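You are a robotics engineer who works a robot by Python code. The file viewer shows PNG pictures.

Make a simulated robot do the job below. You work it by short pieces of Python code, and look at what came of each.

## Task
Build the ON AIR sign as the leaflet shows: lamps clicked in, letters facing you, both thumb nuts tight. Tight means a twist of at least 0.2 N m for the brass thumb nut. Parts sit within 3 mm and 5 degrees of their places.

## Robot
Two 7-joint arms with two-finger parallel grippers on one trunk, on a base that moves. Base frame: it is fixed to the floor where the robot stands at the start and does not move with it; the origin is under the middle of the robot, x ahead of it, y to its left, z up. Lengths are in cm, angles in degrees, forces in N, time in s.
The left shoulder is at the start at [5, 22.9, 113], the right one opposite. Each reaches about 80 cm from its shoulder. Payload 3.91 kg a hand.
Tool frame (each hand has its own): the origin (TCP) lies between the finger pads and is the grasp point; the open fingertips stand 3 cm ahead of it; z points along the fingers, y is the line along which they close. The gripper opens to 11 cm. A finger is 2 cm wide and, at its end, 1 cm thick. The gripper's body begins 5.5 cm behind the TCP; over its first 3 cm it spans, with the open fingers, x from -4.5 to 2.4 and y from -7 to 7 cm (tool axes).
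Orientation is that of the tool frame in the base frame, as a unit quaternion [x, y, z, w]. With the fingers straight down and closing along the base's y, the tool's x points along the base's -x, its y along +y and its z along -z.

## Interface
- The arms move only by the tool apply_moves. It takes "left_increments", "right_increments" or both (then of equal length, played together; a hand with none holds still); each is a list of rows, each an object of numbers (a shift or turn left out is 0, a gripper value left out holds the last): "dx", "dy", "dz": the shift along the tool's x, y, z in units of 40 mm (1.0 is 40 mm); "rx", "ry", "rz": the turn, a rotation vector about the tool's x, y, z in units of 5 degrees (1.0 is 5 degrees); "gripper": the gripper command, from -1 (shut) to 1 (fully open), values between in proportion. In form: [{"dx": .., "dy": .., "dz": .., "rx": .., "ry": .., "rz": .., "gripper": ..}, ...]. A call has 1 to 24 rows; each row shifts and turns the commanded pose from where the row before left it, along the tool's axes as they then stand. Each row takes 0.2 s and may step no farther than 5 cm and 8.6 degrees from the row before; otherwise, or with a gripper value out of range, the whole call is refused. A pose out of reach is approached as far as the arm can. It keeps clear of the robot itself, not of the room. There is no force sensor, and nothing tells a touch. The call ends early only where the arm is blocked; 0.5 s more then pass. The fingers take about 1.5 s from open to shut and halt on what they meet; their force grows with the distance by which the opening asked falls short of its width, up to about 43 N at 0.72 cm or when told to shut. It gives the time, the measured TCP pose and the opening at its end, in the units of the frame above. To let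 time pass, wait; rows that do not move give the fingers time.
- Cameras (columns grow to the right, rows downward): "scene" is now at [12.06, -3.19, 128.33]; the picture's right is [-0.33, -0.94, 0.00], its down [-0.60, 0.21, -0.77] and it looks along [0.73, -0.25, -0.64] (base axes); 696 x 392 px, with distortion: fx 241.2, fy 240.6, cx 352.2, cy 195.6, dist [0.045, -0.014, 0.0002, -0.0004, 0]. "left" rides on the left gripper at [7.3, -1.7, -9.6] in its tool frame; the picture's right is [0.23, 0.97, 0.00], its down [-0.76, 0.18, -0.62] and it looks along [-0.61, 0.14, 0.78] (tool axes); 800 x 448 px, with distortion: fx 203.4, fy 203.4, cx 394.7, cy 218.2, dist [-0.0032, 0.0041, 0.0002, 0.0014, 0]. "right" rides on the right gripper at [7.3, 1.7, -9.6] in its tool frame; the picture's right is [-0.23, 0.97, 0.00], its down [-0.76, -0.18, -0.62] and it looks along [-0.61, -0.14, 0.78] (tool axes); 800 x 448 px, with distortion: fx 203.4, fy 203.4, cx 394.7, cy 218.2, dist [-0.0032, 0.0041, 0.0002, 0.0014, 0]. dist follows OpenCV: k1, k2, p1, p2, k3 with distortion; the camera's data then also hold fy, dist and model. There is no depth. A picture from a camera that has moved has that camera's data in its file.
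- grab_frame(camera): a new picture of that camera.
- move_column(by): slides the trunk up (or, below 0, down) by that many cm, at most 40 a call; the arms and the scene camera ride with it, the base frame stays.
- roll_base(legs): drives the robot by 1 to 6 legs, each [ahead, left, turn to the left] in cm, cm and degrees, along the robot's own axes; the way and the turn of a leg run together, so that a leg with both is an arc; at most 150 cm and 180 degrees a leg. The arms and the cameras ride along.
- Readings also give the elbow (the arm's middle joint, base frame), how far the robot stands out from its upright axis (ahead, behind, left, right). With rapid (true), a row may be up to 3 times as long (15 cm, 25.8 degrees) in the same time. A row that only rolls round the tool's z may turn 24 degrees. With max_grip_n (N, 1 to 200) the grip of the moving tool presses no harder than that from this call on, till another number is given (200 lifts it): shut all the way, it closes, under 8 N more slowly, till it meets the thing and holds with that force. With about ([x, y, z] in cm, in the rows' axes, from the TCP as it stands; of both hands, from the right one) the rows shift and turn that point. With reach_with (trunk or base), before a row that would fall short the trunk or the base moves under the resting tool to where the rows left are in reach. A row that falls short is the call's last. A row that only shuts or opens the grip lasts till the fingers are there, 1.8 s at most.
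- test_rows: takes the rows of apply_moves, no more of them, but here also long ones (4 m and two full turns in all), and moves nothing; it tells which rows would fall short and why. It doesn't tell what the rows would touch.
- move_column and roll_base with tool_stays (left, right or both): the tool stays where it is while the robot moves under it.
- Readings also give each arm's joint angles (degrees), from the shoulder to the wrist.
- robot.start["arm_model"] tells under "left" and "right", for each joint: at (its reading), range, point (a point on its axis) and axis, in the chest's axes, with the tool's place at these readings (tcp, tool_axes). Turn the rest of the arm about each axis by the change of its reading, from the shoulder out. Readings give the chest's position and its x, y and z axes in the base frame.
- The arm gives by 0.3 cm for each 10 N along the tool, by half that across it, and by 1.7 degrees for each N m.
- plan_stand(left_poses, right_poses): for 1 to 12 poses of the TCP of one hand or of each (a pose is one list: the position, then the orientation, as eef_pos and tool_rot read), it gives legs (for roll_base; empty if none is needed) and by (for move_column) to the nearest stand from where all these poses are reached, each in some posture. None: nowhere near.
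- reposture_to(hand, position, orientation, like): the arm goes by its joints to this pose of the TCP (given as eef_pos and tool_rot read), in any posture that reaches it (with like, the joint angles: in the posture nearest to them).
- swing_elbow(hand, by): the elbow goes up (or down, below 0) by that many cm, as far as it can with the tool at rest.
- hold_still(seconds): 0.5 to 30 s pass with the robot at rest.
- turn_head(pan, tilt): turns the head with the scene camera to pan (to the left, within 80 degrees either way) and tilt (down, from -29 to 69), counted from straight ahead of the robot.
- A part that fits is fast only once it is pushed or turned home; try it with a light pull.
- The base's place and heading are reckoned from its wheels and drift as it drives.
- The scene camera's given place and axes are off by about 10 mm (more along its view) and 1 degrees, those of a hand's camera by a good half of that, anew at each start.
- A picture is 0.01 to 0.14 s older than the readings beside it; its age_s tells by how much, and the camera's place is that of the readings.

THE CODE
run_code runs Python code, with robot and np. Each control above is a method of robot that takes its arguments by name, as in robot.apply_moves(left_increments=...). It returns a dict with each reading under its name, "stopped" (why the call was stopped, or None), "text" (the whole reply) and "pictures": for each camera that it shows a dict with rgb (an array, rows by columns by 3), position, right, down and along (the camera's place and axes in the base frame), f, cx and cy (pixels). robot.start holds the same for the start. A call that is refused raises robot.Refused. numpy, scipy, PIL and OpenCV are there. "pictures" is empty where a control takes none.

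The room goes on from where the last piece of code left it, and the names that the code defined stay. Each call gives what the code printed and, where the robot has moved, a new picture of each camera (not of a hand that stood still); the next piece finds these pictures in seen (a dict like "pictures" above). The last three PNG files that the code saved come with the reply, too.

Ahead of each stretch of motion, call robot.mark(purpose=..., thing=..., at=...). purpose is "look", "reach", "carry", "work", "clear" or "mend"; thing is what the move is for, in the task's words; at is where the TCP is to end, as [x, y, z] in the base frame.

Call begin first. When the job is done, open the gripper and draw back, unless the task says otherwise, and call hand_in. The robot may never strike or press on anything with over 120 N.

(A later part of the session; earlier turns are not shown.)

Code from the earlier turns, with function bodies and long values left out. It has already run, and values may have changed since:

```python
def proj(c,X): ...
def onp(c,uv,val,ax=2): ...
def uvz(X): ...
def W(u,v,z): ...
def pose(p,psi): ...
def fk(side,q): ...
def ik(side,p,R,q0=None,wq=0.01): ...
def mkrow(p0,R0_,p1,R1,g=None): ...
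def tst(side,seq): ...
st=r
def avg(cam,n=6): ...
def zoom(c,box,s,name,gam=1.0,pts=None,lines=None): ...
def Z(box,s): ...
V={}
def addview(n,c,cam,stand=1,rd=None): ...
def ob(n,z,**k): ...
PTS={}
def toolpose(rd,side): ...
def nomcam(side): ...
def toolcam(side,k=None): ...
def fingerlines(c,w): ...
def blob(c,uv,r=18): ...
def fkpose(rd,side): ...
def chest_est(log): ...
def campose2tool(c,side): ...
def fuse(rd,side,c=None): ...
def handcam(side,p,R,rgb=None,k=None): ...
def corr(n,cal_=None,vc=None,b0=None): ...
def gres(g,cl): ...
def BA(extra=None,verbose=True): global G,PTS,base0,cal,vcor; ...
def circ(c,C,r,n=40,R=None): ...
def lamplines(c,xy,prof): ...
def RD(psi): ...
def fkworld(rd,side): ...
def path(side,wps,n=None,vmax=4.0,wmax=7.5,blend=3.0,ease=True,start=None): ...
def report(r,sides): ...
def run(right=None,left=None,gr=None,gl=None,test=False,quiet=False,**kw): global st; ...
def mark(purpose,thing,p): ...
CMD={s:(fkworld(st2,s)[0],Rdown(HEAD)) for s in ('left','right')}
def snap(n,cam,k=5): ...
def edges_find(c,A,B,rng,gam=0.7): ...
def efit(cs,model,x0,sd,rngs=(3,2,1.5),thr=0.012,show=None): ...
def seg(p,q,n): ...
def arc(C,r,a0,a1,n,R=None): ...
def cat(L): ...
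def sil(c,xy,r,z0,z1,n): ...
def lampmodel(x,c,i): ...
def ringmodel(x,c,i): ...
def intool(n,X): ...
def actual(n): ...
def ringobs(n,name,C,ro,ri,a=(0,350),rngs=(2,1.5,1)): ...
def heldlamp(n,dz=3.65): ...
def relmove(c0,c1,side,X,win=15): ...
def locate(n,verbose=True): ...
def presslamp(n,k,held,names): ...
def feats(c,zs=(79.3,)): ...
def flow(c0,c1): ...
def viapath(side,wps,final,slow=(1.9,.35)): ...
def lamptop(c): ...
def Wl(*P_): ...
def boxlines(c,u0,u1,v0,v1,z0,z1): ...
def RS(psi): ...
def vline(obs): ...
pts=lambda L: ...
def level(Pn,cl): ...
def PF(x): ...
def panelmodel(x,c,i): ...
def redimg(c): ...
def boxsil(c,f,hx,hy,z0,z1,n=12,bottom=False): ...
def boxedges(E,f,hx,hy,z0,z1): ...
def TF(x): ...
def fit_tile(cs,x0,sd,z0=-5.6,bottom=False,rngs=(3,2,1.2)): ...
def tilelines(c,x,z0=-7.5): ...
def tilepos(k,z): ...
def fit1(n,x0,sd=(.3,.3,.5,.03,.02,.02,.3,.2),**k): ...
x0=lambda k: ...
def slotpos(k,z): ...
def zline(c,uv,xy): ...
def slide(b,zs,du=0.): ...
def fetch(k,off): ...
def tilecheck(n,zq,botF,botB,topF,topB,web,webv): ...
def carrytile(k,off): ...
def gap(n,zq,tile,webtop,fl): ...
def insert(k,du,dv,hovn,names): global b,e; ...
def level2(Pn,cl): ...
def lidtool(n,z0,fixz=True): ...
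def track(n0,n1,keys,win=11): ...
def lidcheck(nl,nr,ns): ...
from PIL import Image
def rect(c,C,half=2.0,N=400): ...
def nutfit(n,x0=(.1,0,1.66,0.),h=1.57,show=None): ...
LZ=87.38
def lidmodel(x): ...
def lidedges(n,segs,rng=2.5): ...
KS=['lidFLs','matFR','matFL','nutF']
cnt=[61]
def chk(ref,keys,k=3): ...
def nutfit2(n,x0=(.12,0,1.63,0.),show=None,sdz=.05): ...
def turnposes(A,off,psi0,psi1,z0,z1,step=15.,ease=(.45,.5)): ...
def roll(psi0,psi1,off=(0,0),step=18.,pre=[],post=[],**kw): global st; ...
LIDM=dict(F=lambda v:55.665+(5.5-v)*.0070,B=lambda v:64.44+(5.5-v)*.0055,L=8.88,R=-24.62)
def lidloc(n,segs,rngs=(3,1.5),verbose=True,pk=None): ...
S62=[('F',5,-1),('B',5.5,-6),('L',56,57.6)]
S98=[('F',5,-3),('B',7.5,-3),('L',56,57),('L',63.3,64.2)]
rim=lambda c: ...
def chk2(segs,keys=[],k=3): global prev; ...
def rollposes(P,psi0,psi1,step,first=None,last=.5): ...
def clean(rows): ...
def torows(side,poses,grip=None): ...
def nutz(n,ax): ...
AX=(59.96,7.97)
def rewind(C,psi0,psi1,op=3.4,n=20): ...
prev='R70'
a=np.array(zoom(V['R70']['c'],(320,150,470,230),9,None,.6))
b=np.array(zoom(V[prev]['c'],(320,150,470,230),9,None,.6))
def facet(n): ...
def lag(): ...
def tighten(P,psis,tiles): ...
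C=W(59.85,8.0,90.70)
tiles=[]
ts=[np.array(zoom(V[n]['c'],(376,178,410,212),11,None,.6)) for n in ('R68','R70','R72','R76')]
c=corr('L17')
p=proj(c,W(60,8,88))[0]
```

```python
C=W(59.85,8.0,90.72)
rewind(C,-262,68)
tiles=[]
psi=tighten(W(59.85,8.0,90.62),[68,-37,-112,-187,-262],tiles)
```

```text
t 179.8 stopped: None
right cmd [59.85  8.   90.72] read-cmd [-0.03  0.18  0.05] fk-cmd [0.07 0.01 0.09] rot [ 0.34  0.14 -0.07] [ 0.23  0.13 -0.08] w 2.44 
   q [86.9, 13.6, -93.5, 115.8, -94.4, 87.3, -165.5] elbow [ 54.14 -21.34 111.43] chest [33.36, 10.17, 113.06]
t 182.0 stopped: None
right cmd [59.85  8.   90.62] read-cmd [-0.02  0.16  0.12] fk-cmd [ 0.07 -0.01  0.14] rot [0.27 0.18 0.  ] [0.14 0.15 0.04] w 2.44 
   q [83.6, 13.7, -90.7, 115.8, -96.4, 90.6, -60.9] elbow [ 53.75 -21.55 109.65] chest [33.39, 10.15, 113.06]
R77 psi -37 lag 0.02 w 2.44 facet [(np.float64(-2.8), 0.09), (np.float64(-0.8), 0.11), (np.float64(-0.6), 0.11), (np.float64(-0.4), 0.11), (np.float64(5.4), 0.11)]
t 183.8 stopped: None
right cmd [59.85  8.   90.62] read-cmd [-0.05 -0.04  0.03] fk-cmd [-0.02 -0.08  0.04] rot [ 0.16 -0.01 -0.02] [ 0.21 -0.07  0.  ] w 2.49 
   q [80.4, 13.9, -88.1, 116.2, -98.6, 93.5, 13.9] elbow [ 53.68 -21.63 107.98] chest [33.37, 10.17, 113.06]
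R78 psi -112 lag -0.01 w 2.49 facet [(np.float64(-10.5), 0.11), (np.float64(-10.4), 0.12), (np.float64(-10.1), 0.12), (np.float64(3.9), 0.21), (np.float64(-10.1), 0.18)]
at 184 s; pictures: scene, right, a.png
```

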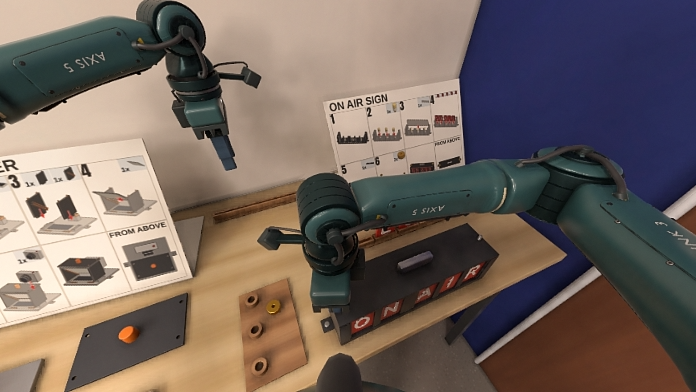

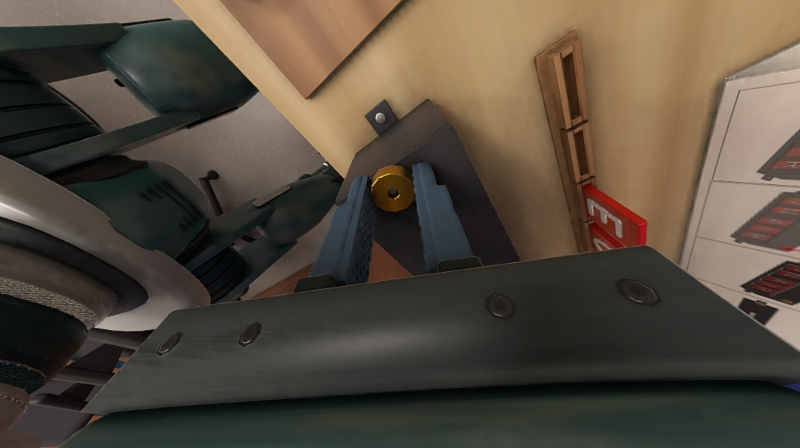

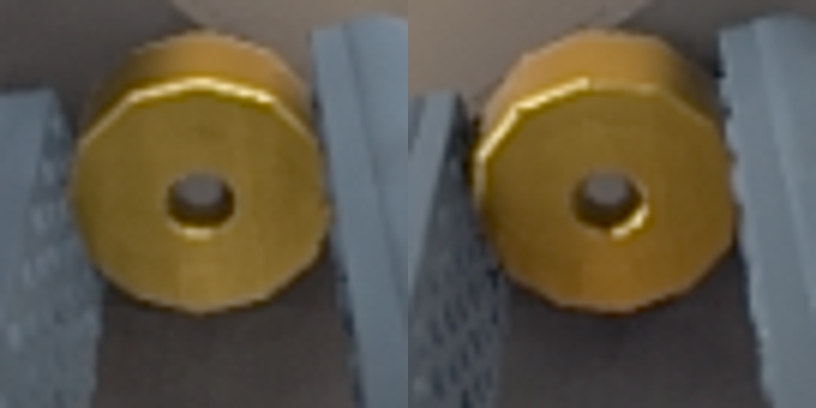

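```python
P=CMD['right'][0]
def state(tag=''):
    cnt[0]+=1; n='R%d'%cnt[0]; snap(n,'right',3); fa=facet(n); print(tag,n,'lag',lag(),'w',st['right_width'],'facet',[(float(a),b) for a,b in fa])
    tiles.append(np.array(zoom(V[n]['c'],(360,160,428,228),6,None,.6))); Image.fromarray(np.hstack(tiles[-4:])).save('a.png'); return n
ps=[CMD['right']]+[(P,RD(a)) for a in (-117,-125,-132,-136)]
run(right=ps,gr=0,max_grip_n=38)
state()
```

```text
t 185.2 stopped: None
right cmd [59.85  8.   90.62] read-cmd [0.08 0.2  0.  ] fk-cmd [0.07 0.03 0.06] rot [ 0.21 -0.15  0.12] [ 0.24 -0.06 -0.04] w 2.47 
   q [79.2, 13.6, -87.0, 115.9, -99.3, 94.7, 37.7] elbow [ 53.75 -21.57 107.2 ] chest [33.37, 10.16, 113.06]
 R79 lag 0.04 w 2.47 facet [(-4.0, 0.08), (-3.7, 0.07), (-3.7, 0.07), (-3.0, 0.09), (-8.3, 0.1)]
at 185 s; pictures: scene, right, a.png
```

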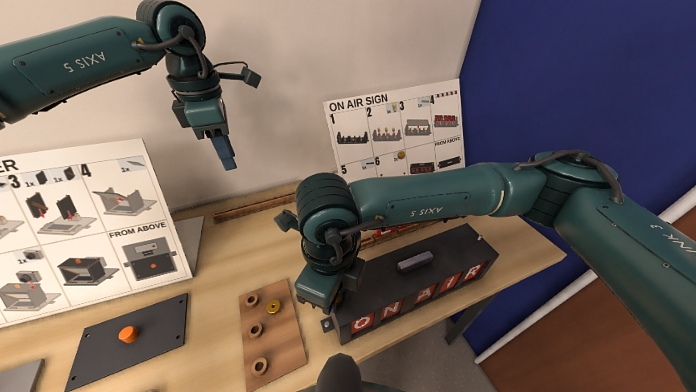

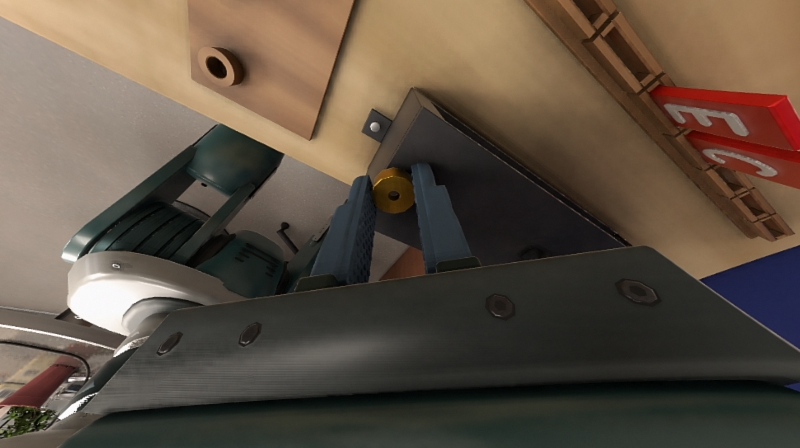

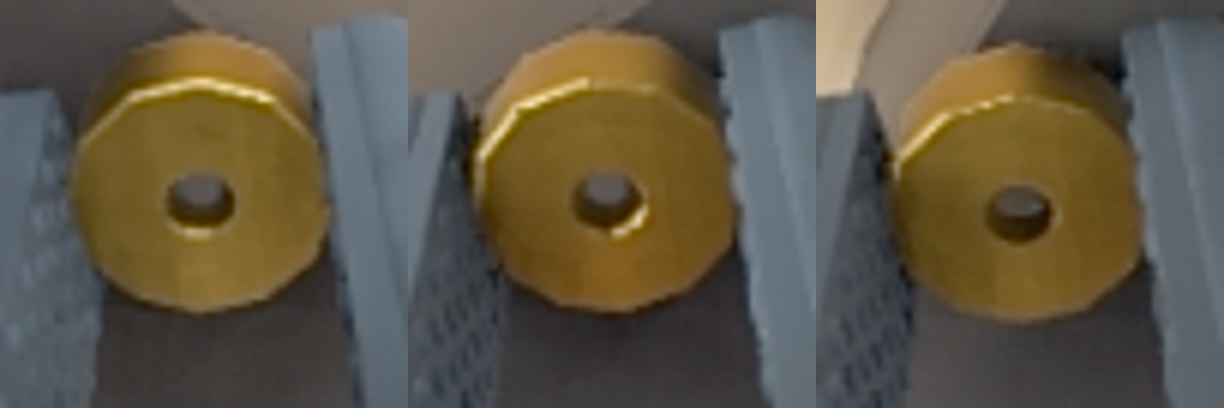

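```python
p,R=CMD['right']
Rn=RD(-73.7)
up=(W(59.85,8.0,93.6),R)
mark('clear','brass thumb nut',up[0])
run(right=[(p,R),(W(59.85,8.0,91.8),R),up],gr=3.8)
pg=(W(66.52,18.70,81.72),Rn)
Rp=path('right',[(W(61,10,95),RD(-124)),(W(66.52,18.7,93),RD(-80)),(W(66.52,18.7,84.2),Rn)],blend=3.5,ease=False,vmax=3.3,wmax=8.2)+[(W(66.52,18.7,82.3),Rn),pg]
for q in Rp: print(np.round(uvz(q[0]),1),end=' ')
mark('reach','brass thumb nut',pg[0])
run(right=Rp)
cnt[0]=80; snap('R80','right',4); snap('S19','scene',4); snap('L18','left',5)
c=corr('R80')
print(ringobs('R80','nutF',PTS['nutF'],1.27,.33,a=(0,350)))
X=np.ravel(onp(c,V['R80']['obs']['nutF'],79.92)); print(intool('R80',X),uvz(V['R80']['tp'][0]))
zoom(c,(300,130,500,290),6,'a.png',.8,lines=[circ(c,X,1.29),circ(c,X,.31)])
c=corr('L18'); q=proj(c,W(60,8,88))[0]
zoom(c,(int(q[0])-45,int(q[1])-35,int(q[0])+45,int(q[1])+35),13,'b.png',.6)
```

```text
t 186.4 stopped: None
right cmd [59.85  8.   93.6 ] read-cmd [ 0.3   0.05 -0.05] fk-cmd [ 0.19 -0.18  0.07] rot [ 0.21 -0.15  0.01] [ 0.25 -0.06 -0.12] w 3.83 
   q [82.0, 13.6, -83.7, 116.2, -95.1, 97.1, 38.0] elbow [ 53.93 -21.29 109.02] chest [33.39, 10.16, 113.06]
[60.6  9.3 94.5] [61.4 10.7 94.8] [62.4 12.2 94.5] [63.3 13.7 94.2] [64.3 15.2 93.8] [65.2 16.6 93.4] [65.9 17.7 92.6] [66.5 18.7 90.4] [66.5 18.7 87.3] [66.5 18.7 84.2] [66.5 18.7 82.3] [66.5 18.7 81.7] t 189.4 stopped: None
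right cmd [66.52 18.7  81.72] read-cmd [0.17 0.08 0.12] fk-cmd [ 0.14 -0.09  0.02] rot [ 0.02  0.26 -0.42] [-0.16  0.21 -0.36] w 3.83 
   q [74.9, -9.3, -98.0, 83.3, -104.1, 83.2, -31.4] elbow [ 56.95  -9.64 104.68] chest [33.39, 10.16, 113.06]
(array([66.67, 18.73, 79.92]), array([1.29, 0.32]), 0.16)
[ 0.09 -0.06  1.82] [66.76 18.65 81.74]
at 189 s; pictures: scene, right, a.png, b.png
```

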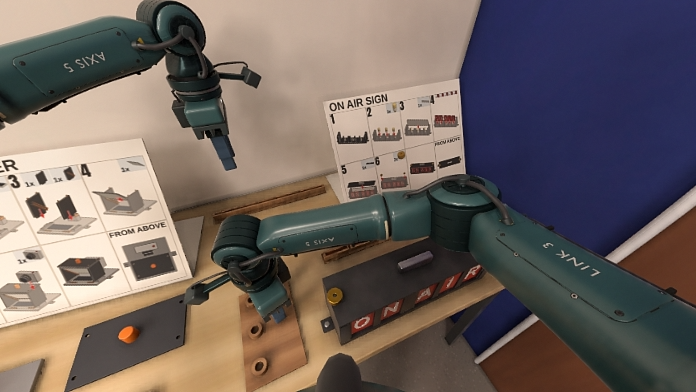

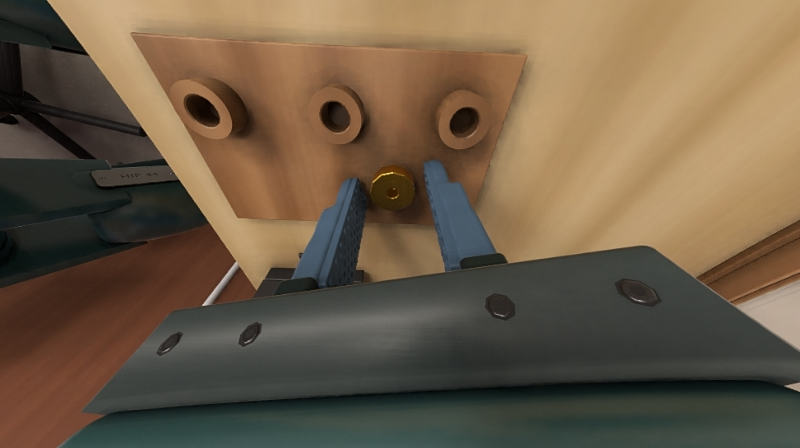

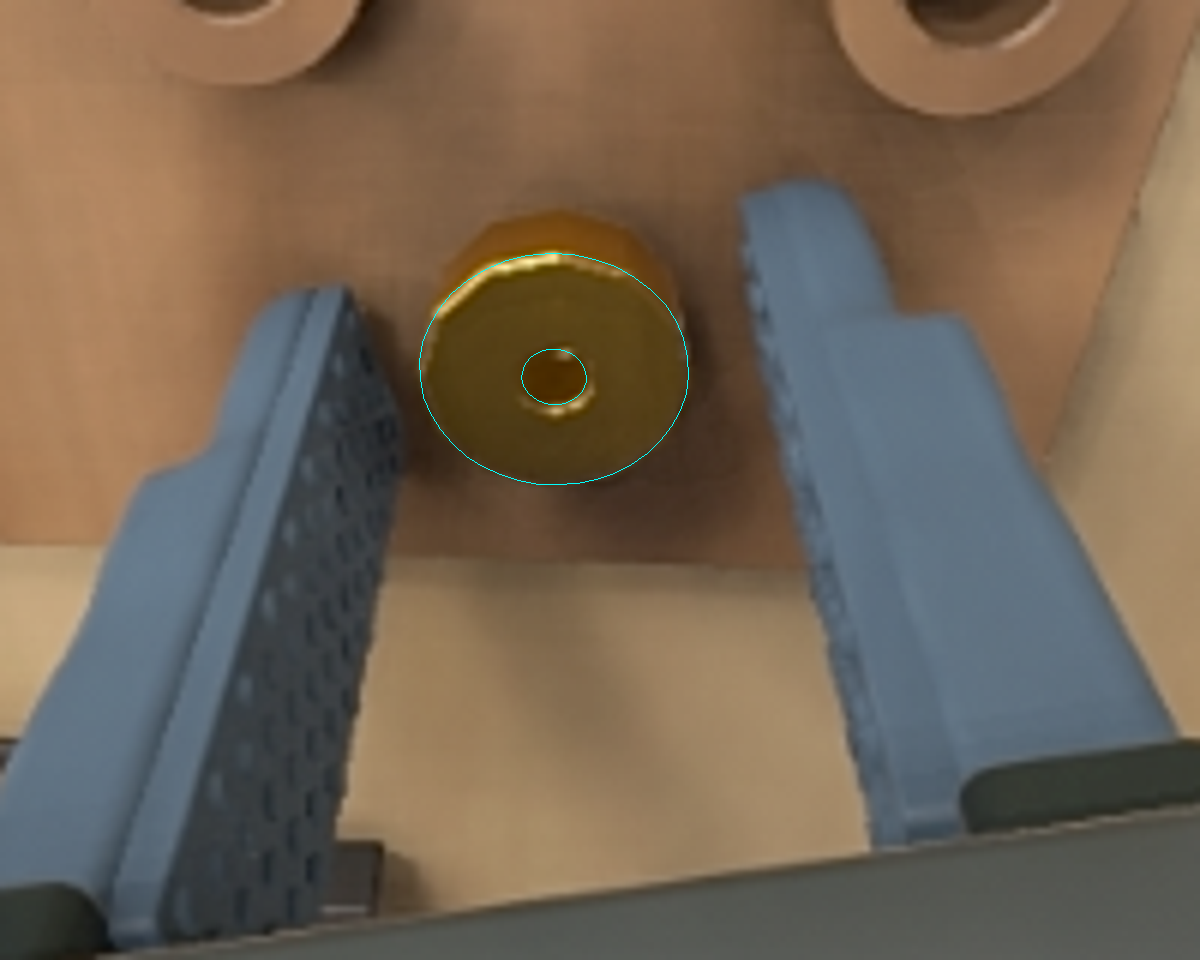

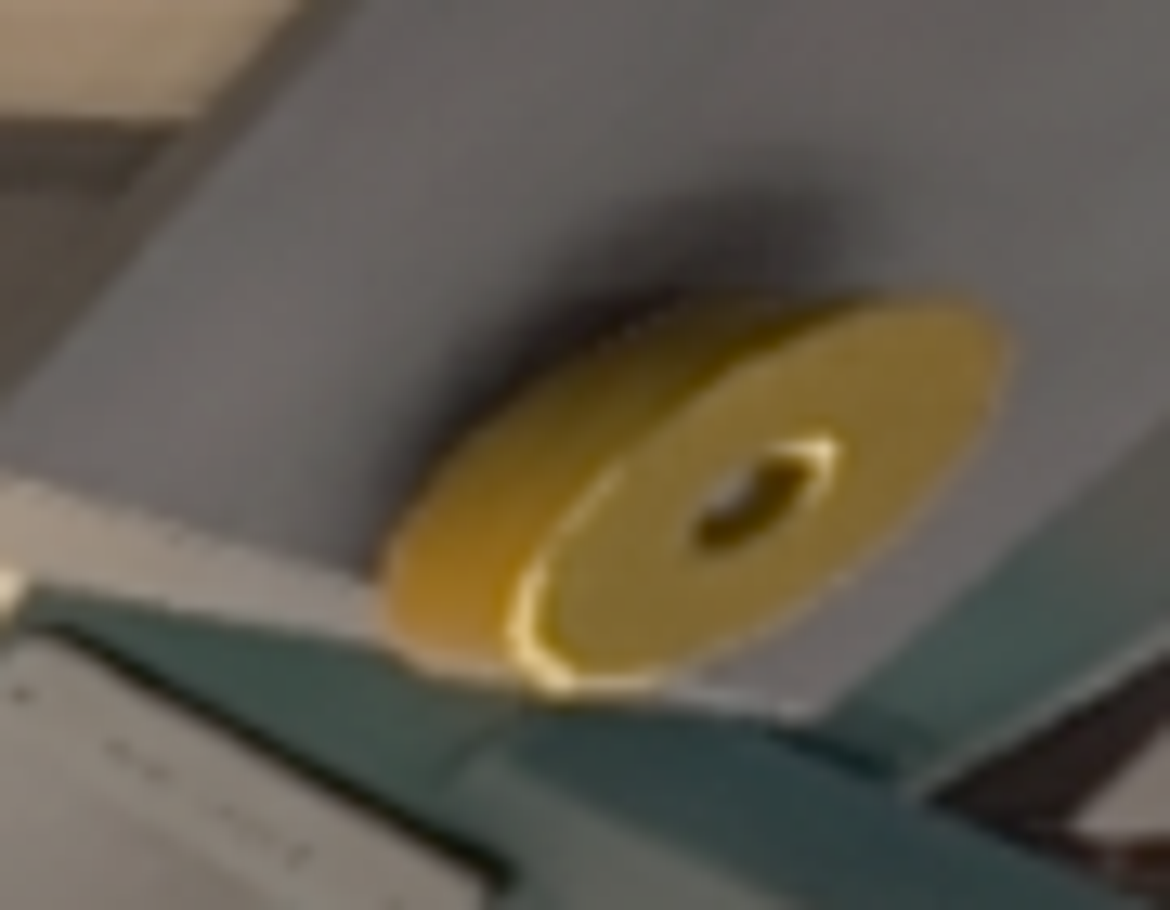

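```python
p,R=CMD['right']; pg2=(p+R.apply([.07,-.04,0.05]),R)
run(right=[pg2,pg2],gr=[3.4,0],max_grip_n=20)
cnt[0]=81; snap('R81','right',3); c=corr('R81')
print(ringobs('R81','nutFg',PTS['nutF'],1.27,.33,a=(0,350)))
X=np.ravel(onp(c,V['R81']['obs']['nutFg'],79.92)); print(intool('R81',X))
if 2.38<st['right_width']<2.55:
    R12=RD(12); q=uvz(pg2[0]); hv=(W(59.98,-23.76,95.6),R12)
    Rp=[(W(q[0],q[1],82.8),R)]+path('right',[(W(q[0],q[1],96),RD(-60)),(W(59.98,-23.76,99),R12),(W(59.98,-23.76,96.3),R12)],blend=5,ease=False,vmax=3.9,start=(W(q[0],q[1],82.8),R))+[hv]
    for x in Rp: print(np.round(uvz(x[0]),1),end=' ')
    t=robot.test_rows(right_increments=torows('right',Rp))['text']; print(t)
    if 'every row' in t:
        mark('carry','brass thumb nut',W(59.98,-23.76,90.7))
        run(right=Rp)
        snap('R82','right',4); c=corr('R82')
        zoom(c,(300,100,500,260),7,'a.png',.8,lines=[circ(c,W(60.13,-23.73,z),.3) for z in (87.35,88.6)])
        print(nutfit('R82',(0.02,0,1.76,0),h=.9,show='b.png'))
```

```text
t 190.8 stopped: None
right cmd [66.46 18.76 81.67] read-cmd [ 0.17 -0.12 -0.06] fk-cmd [ 0.15 -0.12  0.08] rot [ 0.02  0.26 -0.42] [-0.13  0.22 -0.36] w 2.47 
   q [74.9, -9.3, -98.0, 83.4, -104.1, 83.2, -31.3] elbow [ 56.95  -9.64 104.68] chest [33.38, 10.16, 113.06]
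(array([66.65, 18.72, 79.92]), array([1.27, 0.31]), 0.16)
[ 0.14 -0.01  1.7 ]
[66.5 18.8 82.8] [66.5 18.8 86.6] [66.5 18.8 90.4] [66.4 18.1 94.1] [65.9 15.3 96.1] [65.4 11.6 96.5] [64.8  7.8 96.8] [64.2  4.1 97. ] [63.6  0.3 97.3] [63.1 -3.5 97.6] [62.5 -7.2 97.8] [ 61.9 -11.   98.1] [ 61.4 -14.7  98.4] [ 60.8 -18.5  98.6] [ 60.2 -22.2  98.9] [ 60.  -23.8  96.3] [ 60.  -23.8  95.6] every row is in reach
t 194.7 stopped: None
right cmd [ 59.98 -23.76  95.6 ] read-cmd [-0.01  0.19 -0.09] fk-cmd [-0.14  0.14  0.03] rot [-0.05  0.22 -0.35] [ 0.    0.29 -0.38] w 2.47 
   q [82.4, 62.7, -77.8, 112.5, -91.0, 96.6, -162.2] elbow [ 33.19 -36.55 111.41] chest [33.39, 10.15, 113.06]
(array([0.14, 0.  , 1.65, 0.27, 0.87, 0.32]), 0.11)
at 195 s; pictures: scene, right, a.png, b.png
```

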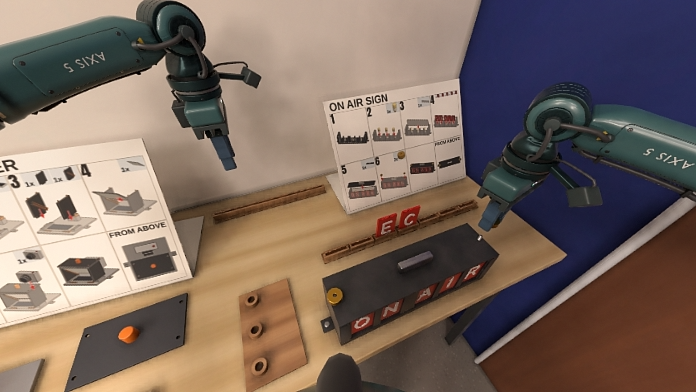

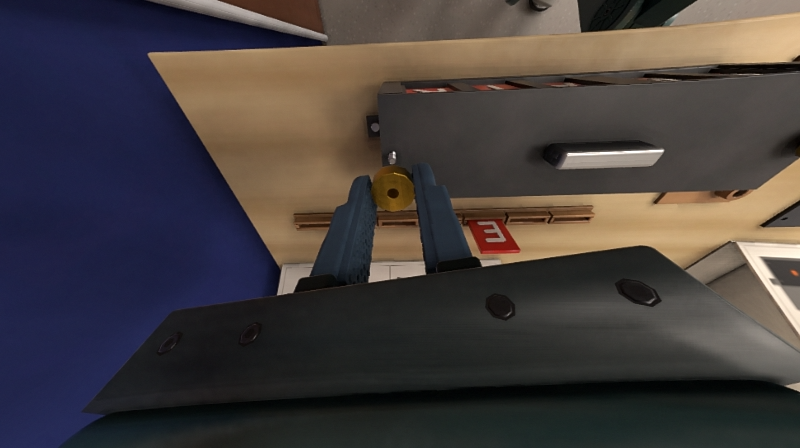

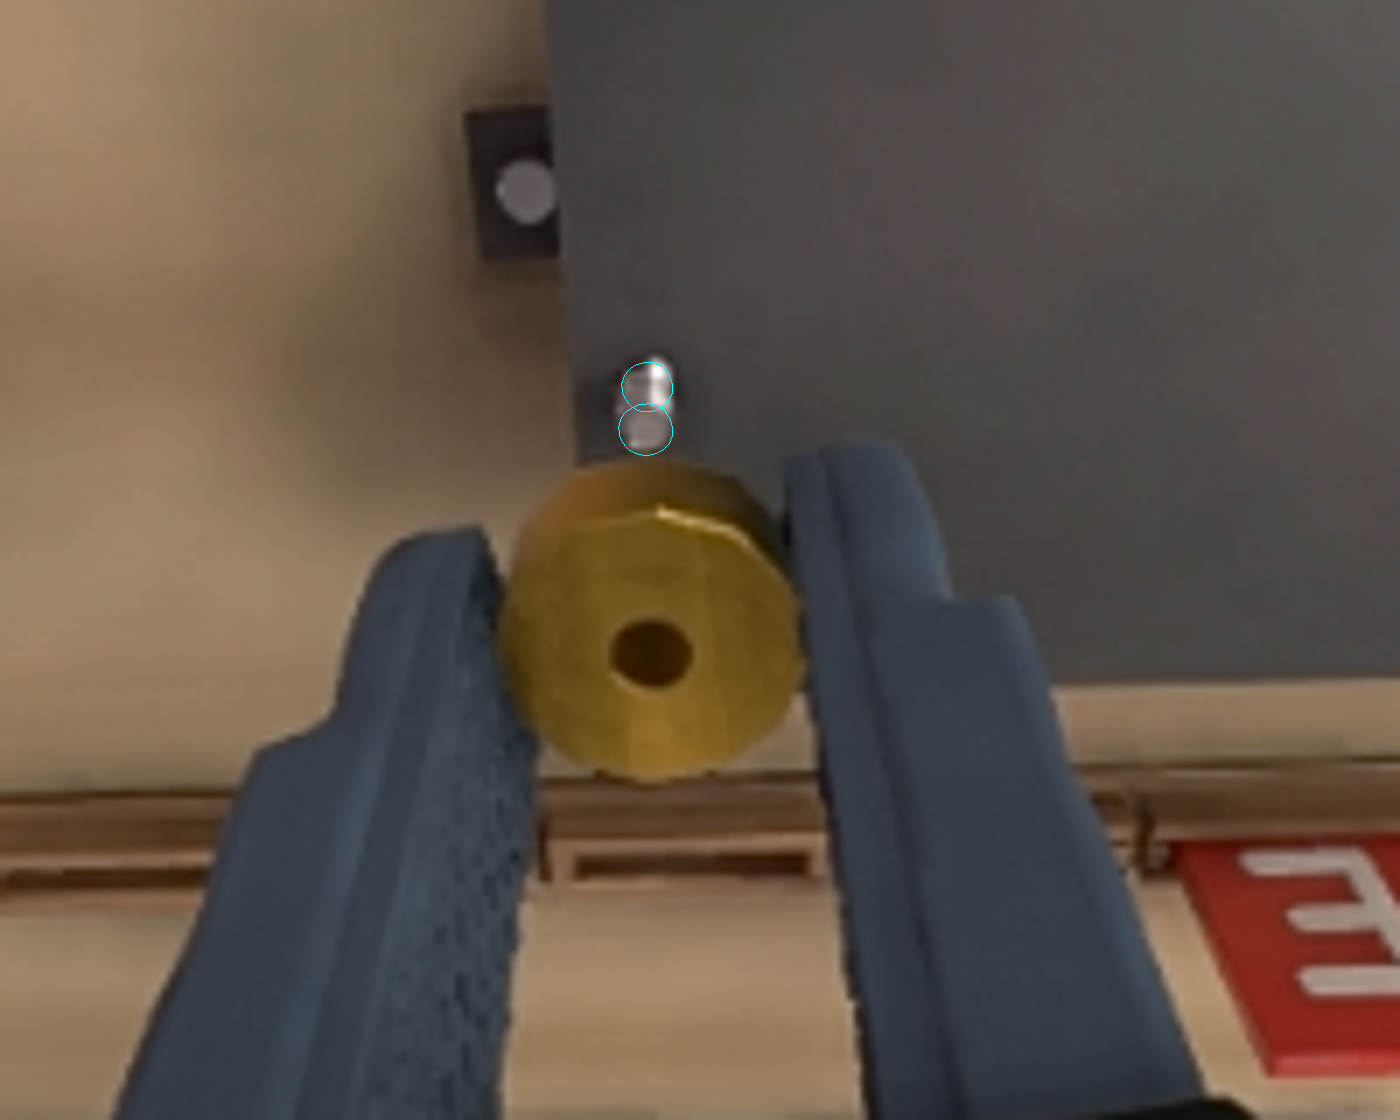

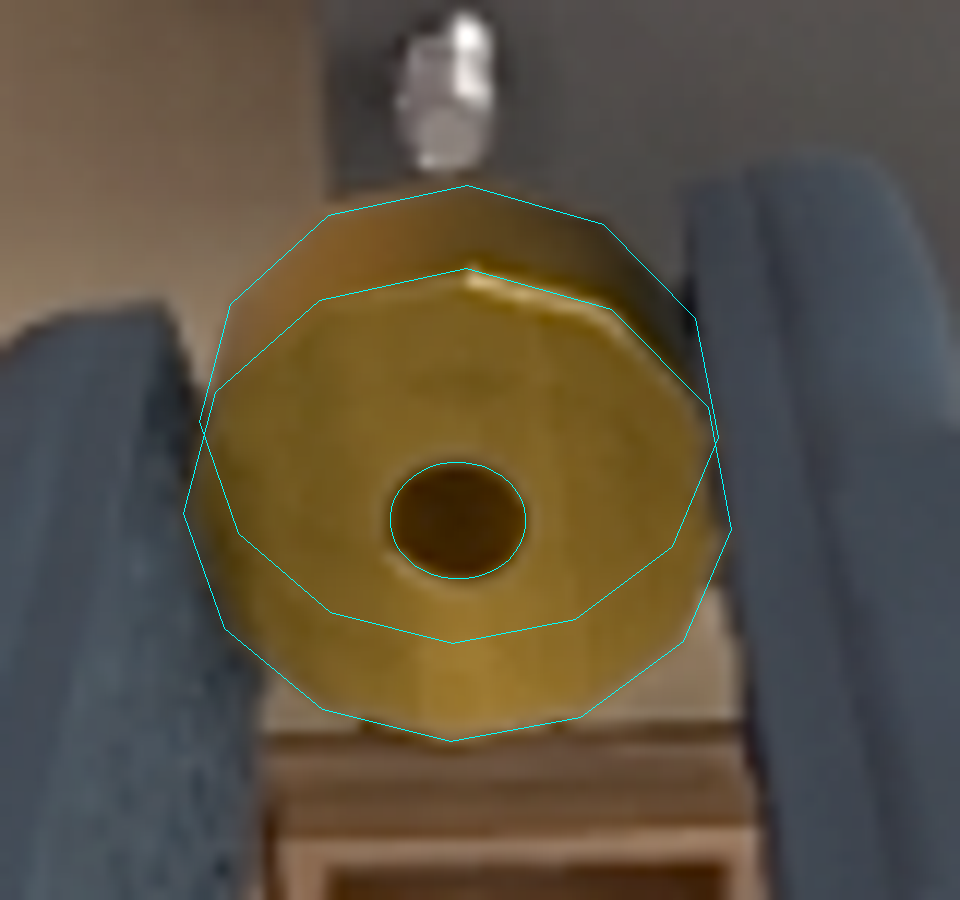

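```python
ob('R82',Z((355,150,435,225),12),studR=(445,137))
c=corr('R82')
SG=dict(F=(W(55.87,-22,LZ),W(55.8,-12,LZ)),B=(W(64.58,-19,LZ),W(64.5,-6,LZ)),R=(W(56.5,-24.62,LZ),W(61,-24.62,LZ)))
lidedges('R82',SG)
print(LIDM['F'](-22),LIDM['F'](-12),LIDM['B'](-19),LIDM['B'](-6))
Xs=np.ravel(onp(c,V['R82']['obs']['studR'],88.6))
NUT=np.array([.12,0,3.27])
pa,Ra=actual('R82'); nb=pa+Ra.apply(NUT)
print('stud',uvz(Xs),'nut bottom',uvz(nb),'stud-nut',uvz(Xs-nb),'act-cmd',uvz(pa-CMD['right'][0]))
zoom(c,(340,60,700,240),4.4,'a.png',.7,lines=[proj(c,np.linspace(*SG[k],6)) for k in SG])
```

```text
R82 F [55.76 55.74 55.74 55.71 55.8  55.7  55.67 55.77 55.72 55.75 55.74 55.69] s 0.132
R82 B [64.45 64.46 64.47 64.46 64.44 64.46 64.43 64.42 64.43 64.38 64.4  64.38] s 0.236
R82 R [-24.64 -24.66 -24.65 -24.73 -24.77 -24.65 -24.66 -24.69 -24.66 -24.61 -24.63 -24.64] s 0.067
55.8575 55.7875 64.57475 64.50325
stud [ 60.13 -23.74  88.6 ] nut bottom [ 59.84 -23.6   92.22] stud-nut [ 0.29 -0.14 -3.62] act-cmd [-0.01  0.19 -0.11]
at 195 s; pictures: a.png
```

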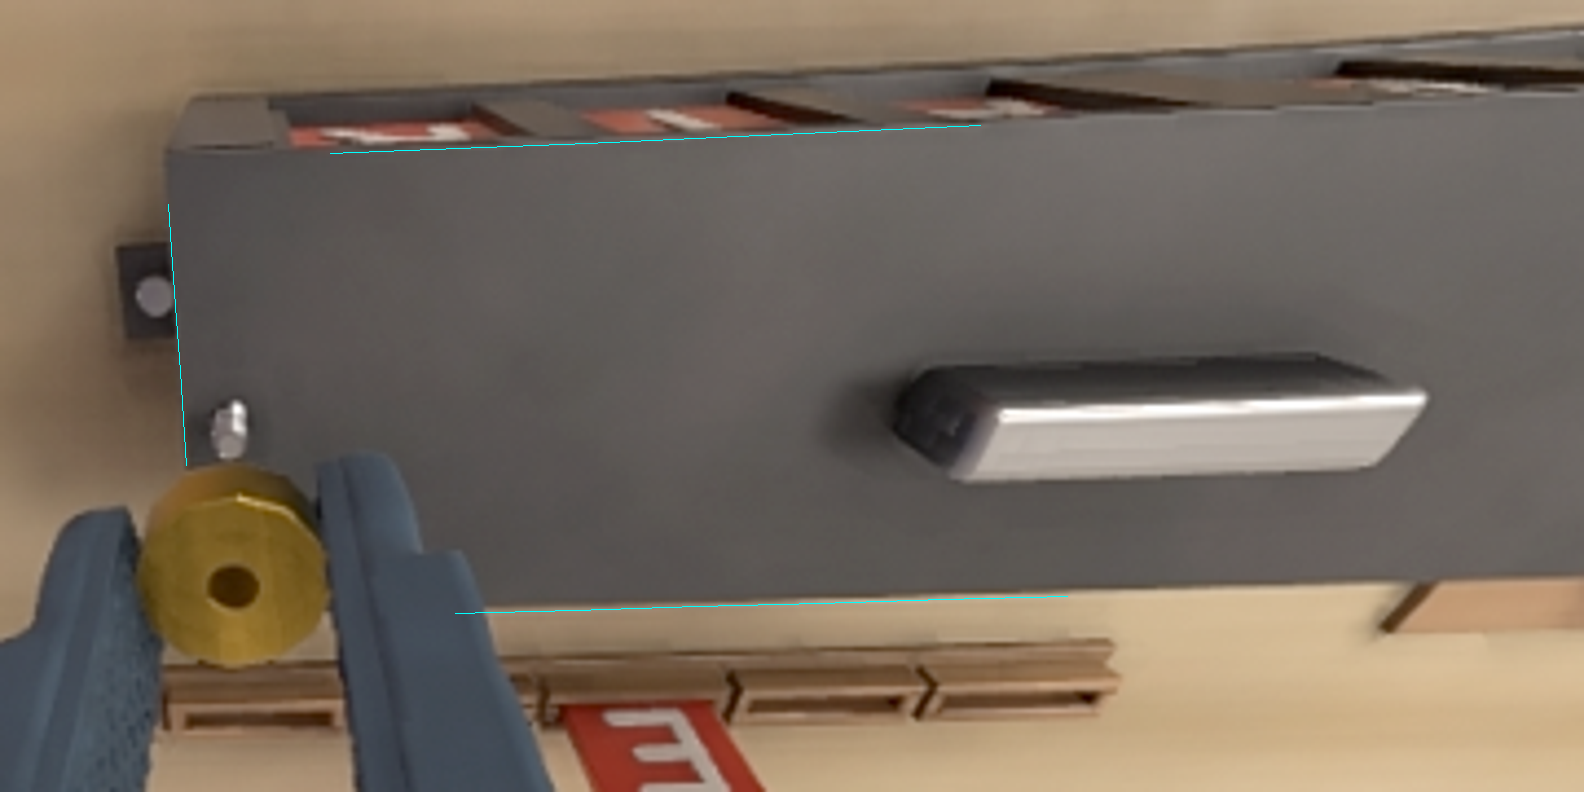

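```python
LIDM_L=dict(LIDM)
LIDM.update(F=lambda v:55.745+(-20-v)*.005,B=lambda v:64.465+(-19-v)*.0062,R=-24.65)
S12=[('F',-22,-12),('B',-19,-6),('R',56.3,58.2)]
ob('R82',Z((300,100,500,260),7),screwR=(527,191)); PTS['screwR']=np.ravel(onp(corr('R82'),V['R82']['obs']['screwR'],78.45)); print(uvz(PTS['screwR']))
PTS['studR']=Xs
lidloc('R82',S12)
u0,v0=60.25,-23.90
run(right=[(W(u0,v0,z),R12) for z in (94.4,93.0,92.35,92.15)])
prev='R82'; cnt[0]=82
d,nb=chk2(S12); print(uvz(Xs)-nb)
c=corr(prev); zoom(c,(300,90,560,250),6,'a.png',.7,pts=proj(c,PTS['screwR']),lines=[proj(c,np.array([W(LIDM[e](v),v,LZ) for v in np.linspace(-24.65,-10,8)])) for e in 'FB']+[proj(c,np.array([W(u,-24.65,LZ) for u in np.linspace(55.8,64.5,8)]))])
```

```text
[ 60.17 -25.86  78.45]
R82 corr [ 0.02 -0.01 -0.04] [ 0.    0.   -0.01] mad 0.06 tcp [ 59.99 -23.58  95.45] act-cmd [ 0.01  0.18 -0.15]
t 195.7 stopped: None
right cmd [ 60.25 -23.9   92.15] read-cmd [ 0.    0.09 -0.13] fk-cmd [-0.14  0.05  0.04] rot [ 0.06  0.25 -0.46] [-0.    0.38 -0.42] w 2.47 
   q [78.6, 62.5, -79.6, 111.6, -94.6, 92.5, -163.0] elbow [ 33.25 -36.29 110.18] chest [33.38, 10.15, 113.06]
R83 corr [ 0.    0.04 -0.13] [-0.03  0.01  0.04] mad 0.12 tcp [ 60.3  -23.79  91.96] act-cmd [ 0.05  0.11 -0.19]
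   nut bottom [ 60.17 -23.82  88.69]
[-0.04  0.07 -0.09]
at 196 s; pictures: scene, right, a.png
```

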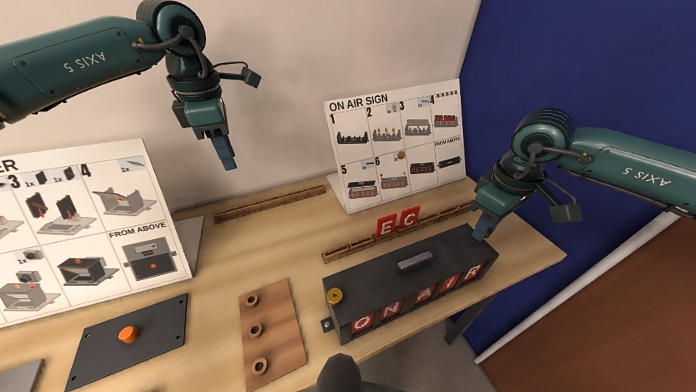

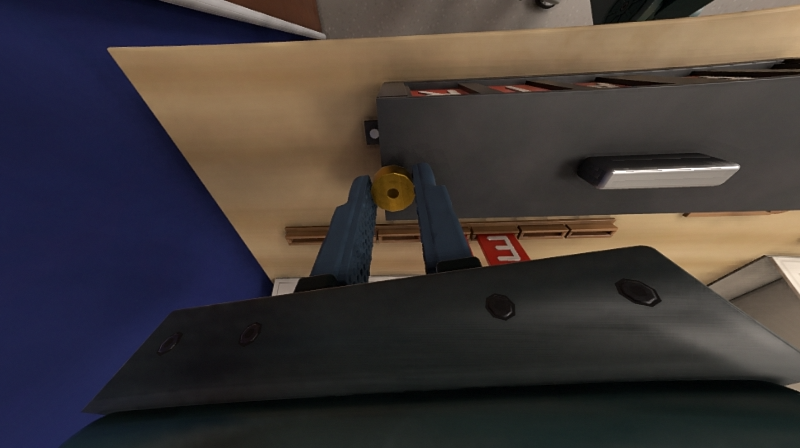

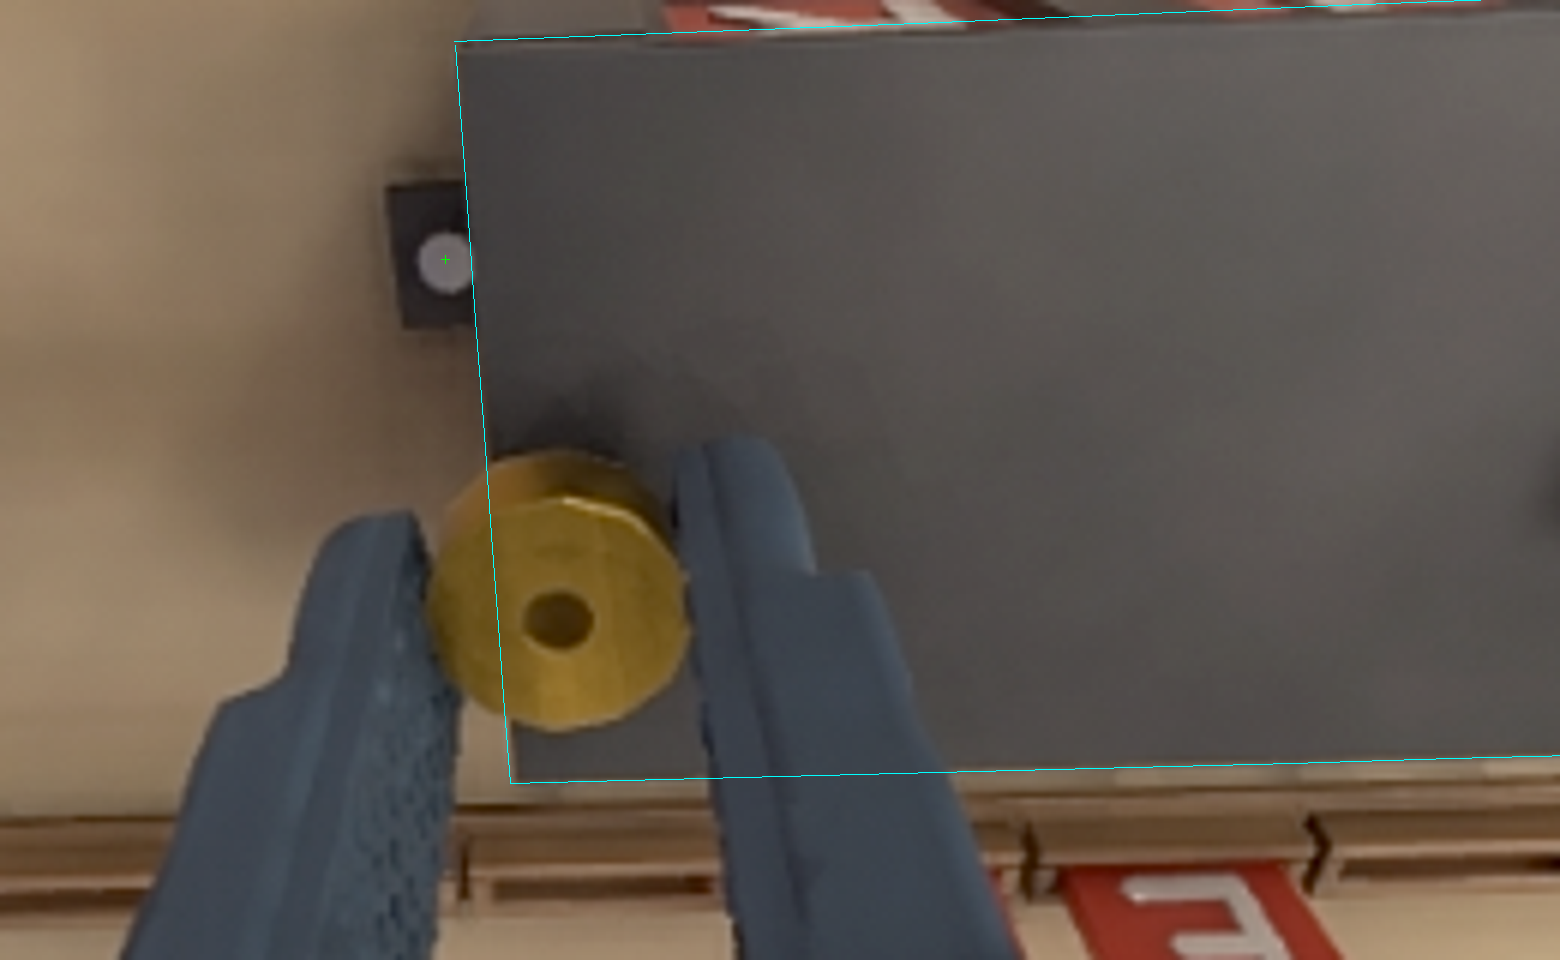

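```python
ob('R83',Z((300,90,560,250),6),screwR=(447,263)); lidloc('R83',S12)
u0,v0=60.24,-23.835
run(right=[(W(u0,v0,z),R12) for z in (92.0,91.65)])
d,nb=chk2(S12,['screwR'])
if d[2]<0.02:
    run(right=[(W(u0,v0,z),R12) for z in (91.15,90.82)])
    d,nb=chk2(S12,['screwR'])
print(nutfit(prev,(0.12,0,1.68,0),h=.9,show='b.png'))
```

```text
R83 corr [-0.04  0.05 -0.09] [-0.02  0.03  0.02] mad 0.12 tcp [ 60.27 -23.79  92.01] act-cmd [ 0.02  0.11 -0.14]
t 196.6 stopped: None
right cmd [ 60.24 -23.84  91.65] read-cmd [0.04 0.14 0.08] fk-cmd [-0.11  0.06  0.12] rot [ 0.09  0.14 -0.46] [ 0.04  0.18 -0.32] w 2.47 
   q [78.1, 62.5, -79.8, 111.7, -95.1, 91.8, -163.0] elbow [ 33.09 -36.35 109.91] chest [33.39, 10.17, 113.07]
R84 corr [-0.03  0.   -0.16] [0.   0.01 0.02] mad 0.07 tcp [ 60.27 -23.77  91.56] act-cmd [ 0.03  0.06 -0.09]
   nut bottom [ 60.15 -23.79  88.29]
t 197.4 stopped: None
right cmd [ 60.24 -23.84  90.82] read-cmd [0.   0.02 0.22] fk-cmd [-0.11  0.03  0.15] rot [-0.02  0.11 -0.46] [-0.01  0.12 -0.4 ] w 2.47 
   q [77.2, 62.5, -80.2, 111.6, -96.0, 90.8, -163.0] elbow [ 32.84 -36.19 109.85] chest [33.39, 10.18, 113.07]
R85 corr [ 0.05  0.12 -0.25] [ 0.02  0.02 -0.  ] mad 0.1 tcp [ 60.3  -23.72  90.77] act-cmd [ 0.06  0.11 -0.05]
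   nut bottom [ 60.17 -23.75  87.5 ]
(array([0.16, 0.01, 1.62, 0.05, 1.  , 0.32]), 0.1)
at 197 s; pictures: scene, right, b.png
```

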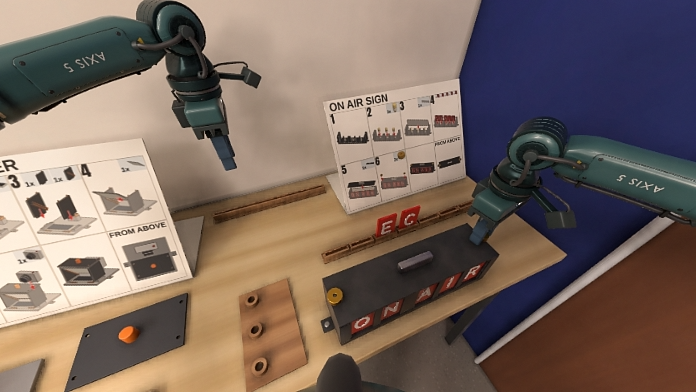

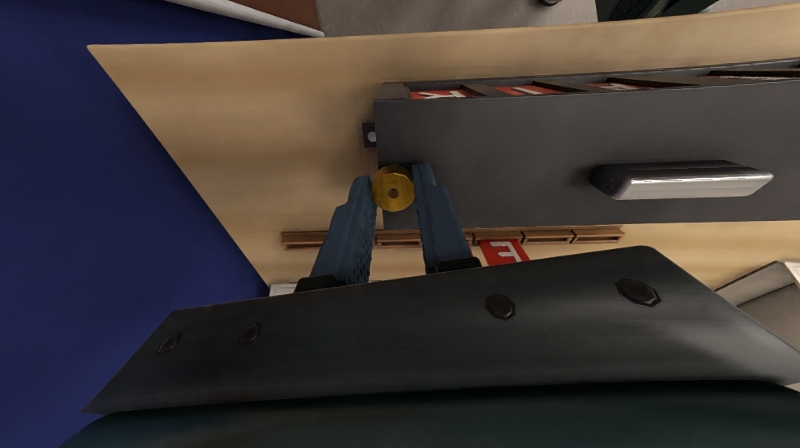

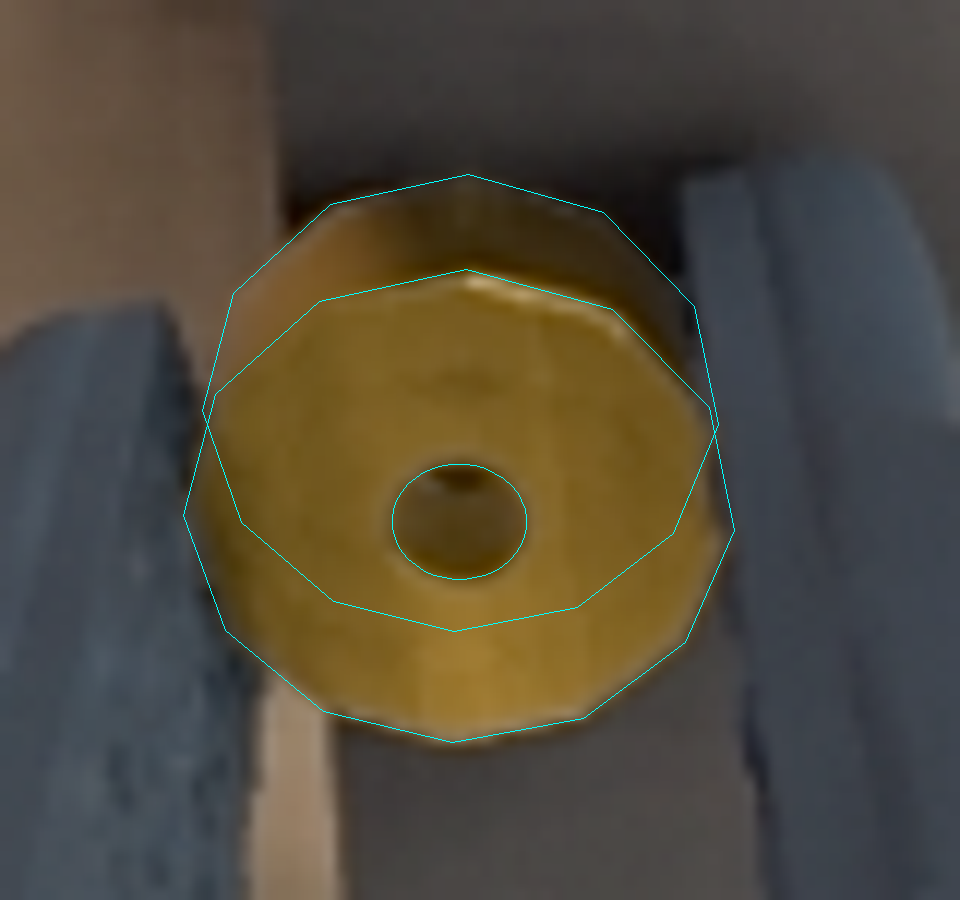

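```python
mark('work','brass thumb nut',W(60.15,-23.85,90.7))
p,R=CMD['right']; Aw=p+R.apply([.13,0,0])
CMD['right']=(Aw-[0,0,.14]-RD(8).apply([.13,0,0]),RD(8))
roll(8,-315,(.13,0),step=18,pre=[{'dz':.14/4,'rz':4/5}])
cnt[0]=86; snap('R86','right',3)
c=corr('R86'); zoom(c,(300,90,560,250),5,'a.png',.7,pts=proj(c,PTS['screwR']),lines=[proj(c,np.array([W(LIDM[e](v),v,LZ) for v in np.linspace(-24.65,-10,8)])) for e in 'FB']+[proj(c,np.array([W(u,-24.65,LZ) for u in np.linspace(55.8,64.5,8)]))])
ts=[np.array(zoom(V[n]['c'],(376,178,410,212),11,None,.6)) for n in ('R69','R70','R85','R86')]
Image.fromarray(np.hstack(ts)).save('b.png')
print(uvz(Aw))
```

```text
t 201.8 stopped: None
right cmd [ 60.2  -23.77  90.68] read-cmd [-0.01  0.    0.08] fk-cmd [-0.1   0.12  0.44] rot [-0.2  -0.11 -0.62] [-0.1  -0.07 -0.48] w 2.47 
   q [71.2, 61.8, -72.6, 112.0, -98.0, 93.9, 164.1] elbow [ 32.99 -36.14 108.3 ] chest [33.4, 10.0, 112.72]
[ 60.11 -23.86  90.82]
at 202 s; pictures: scene, right, a.png, b.png
```

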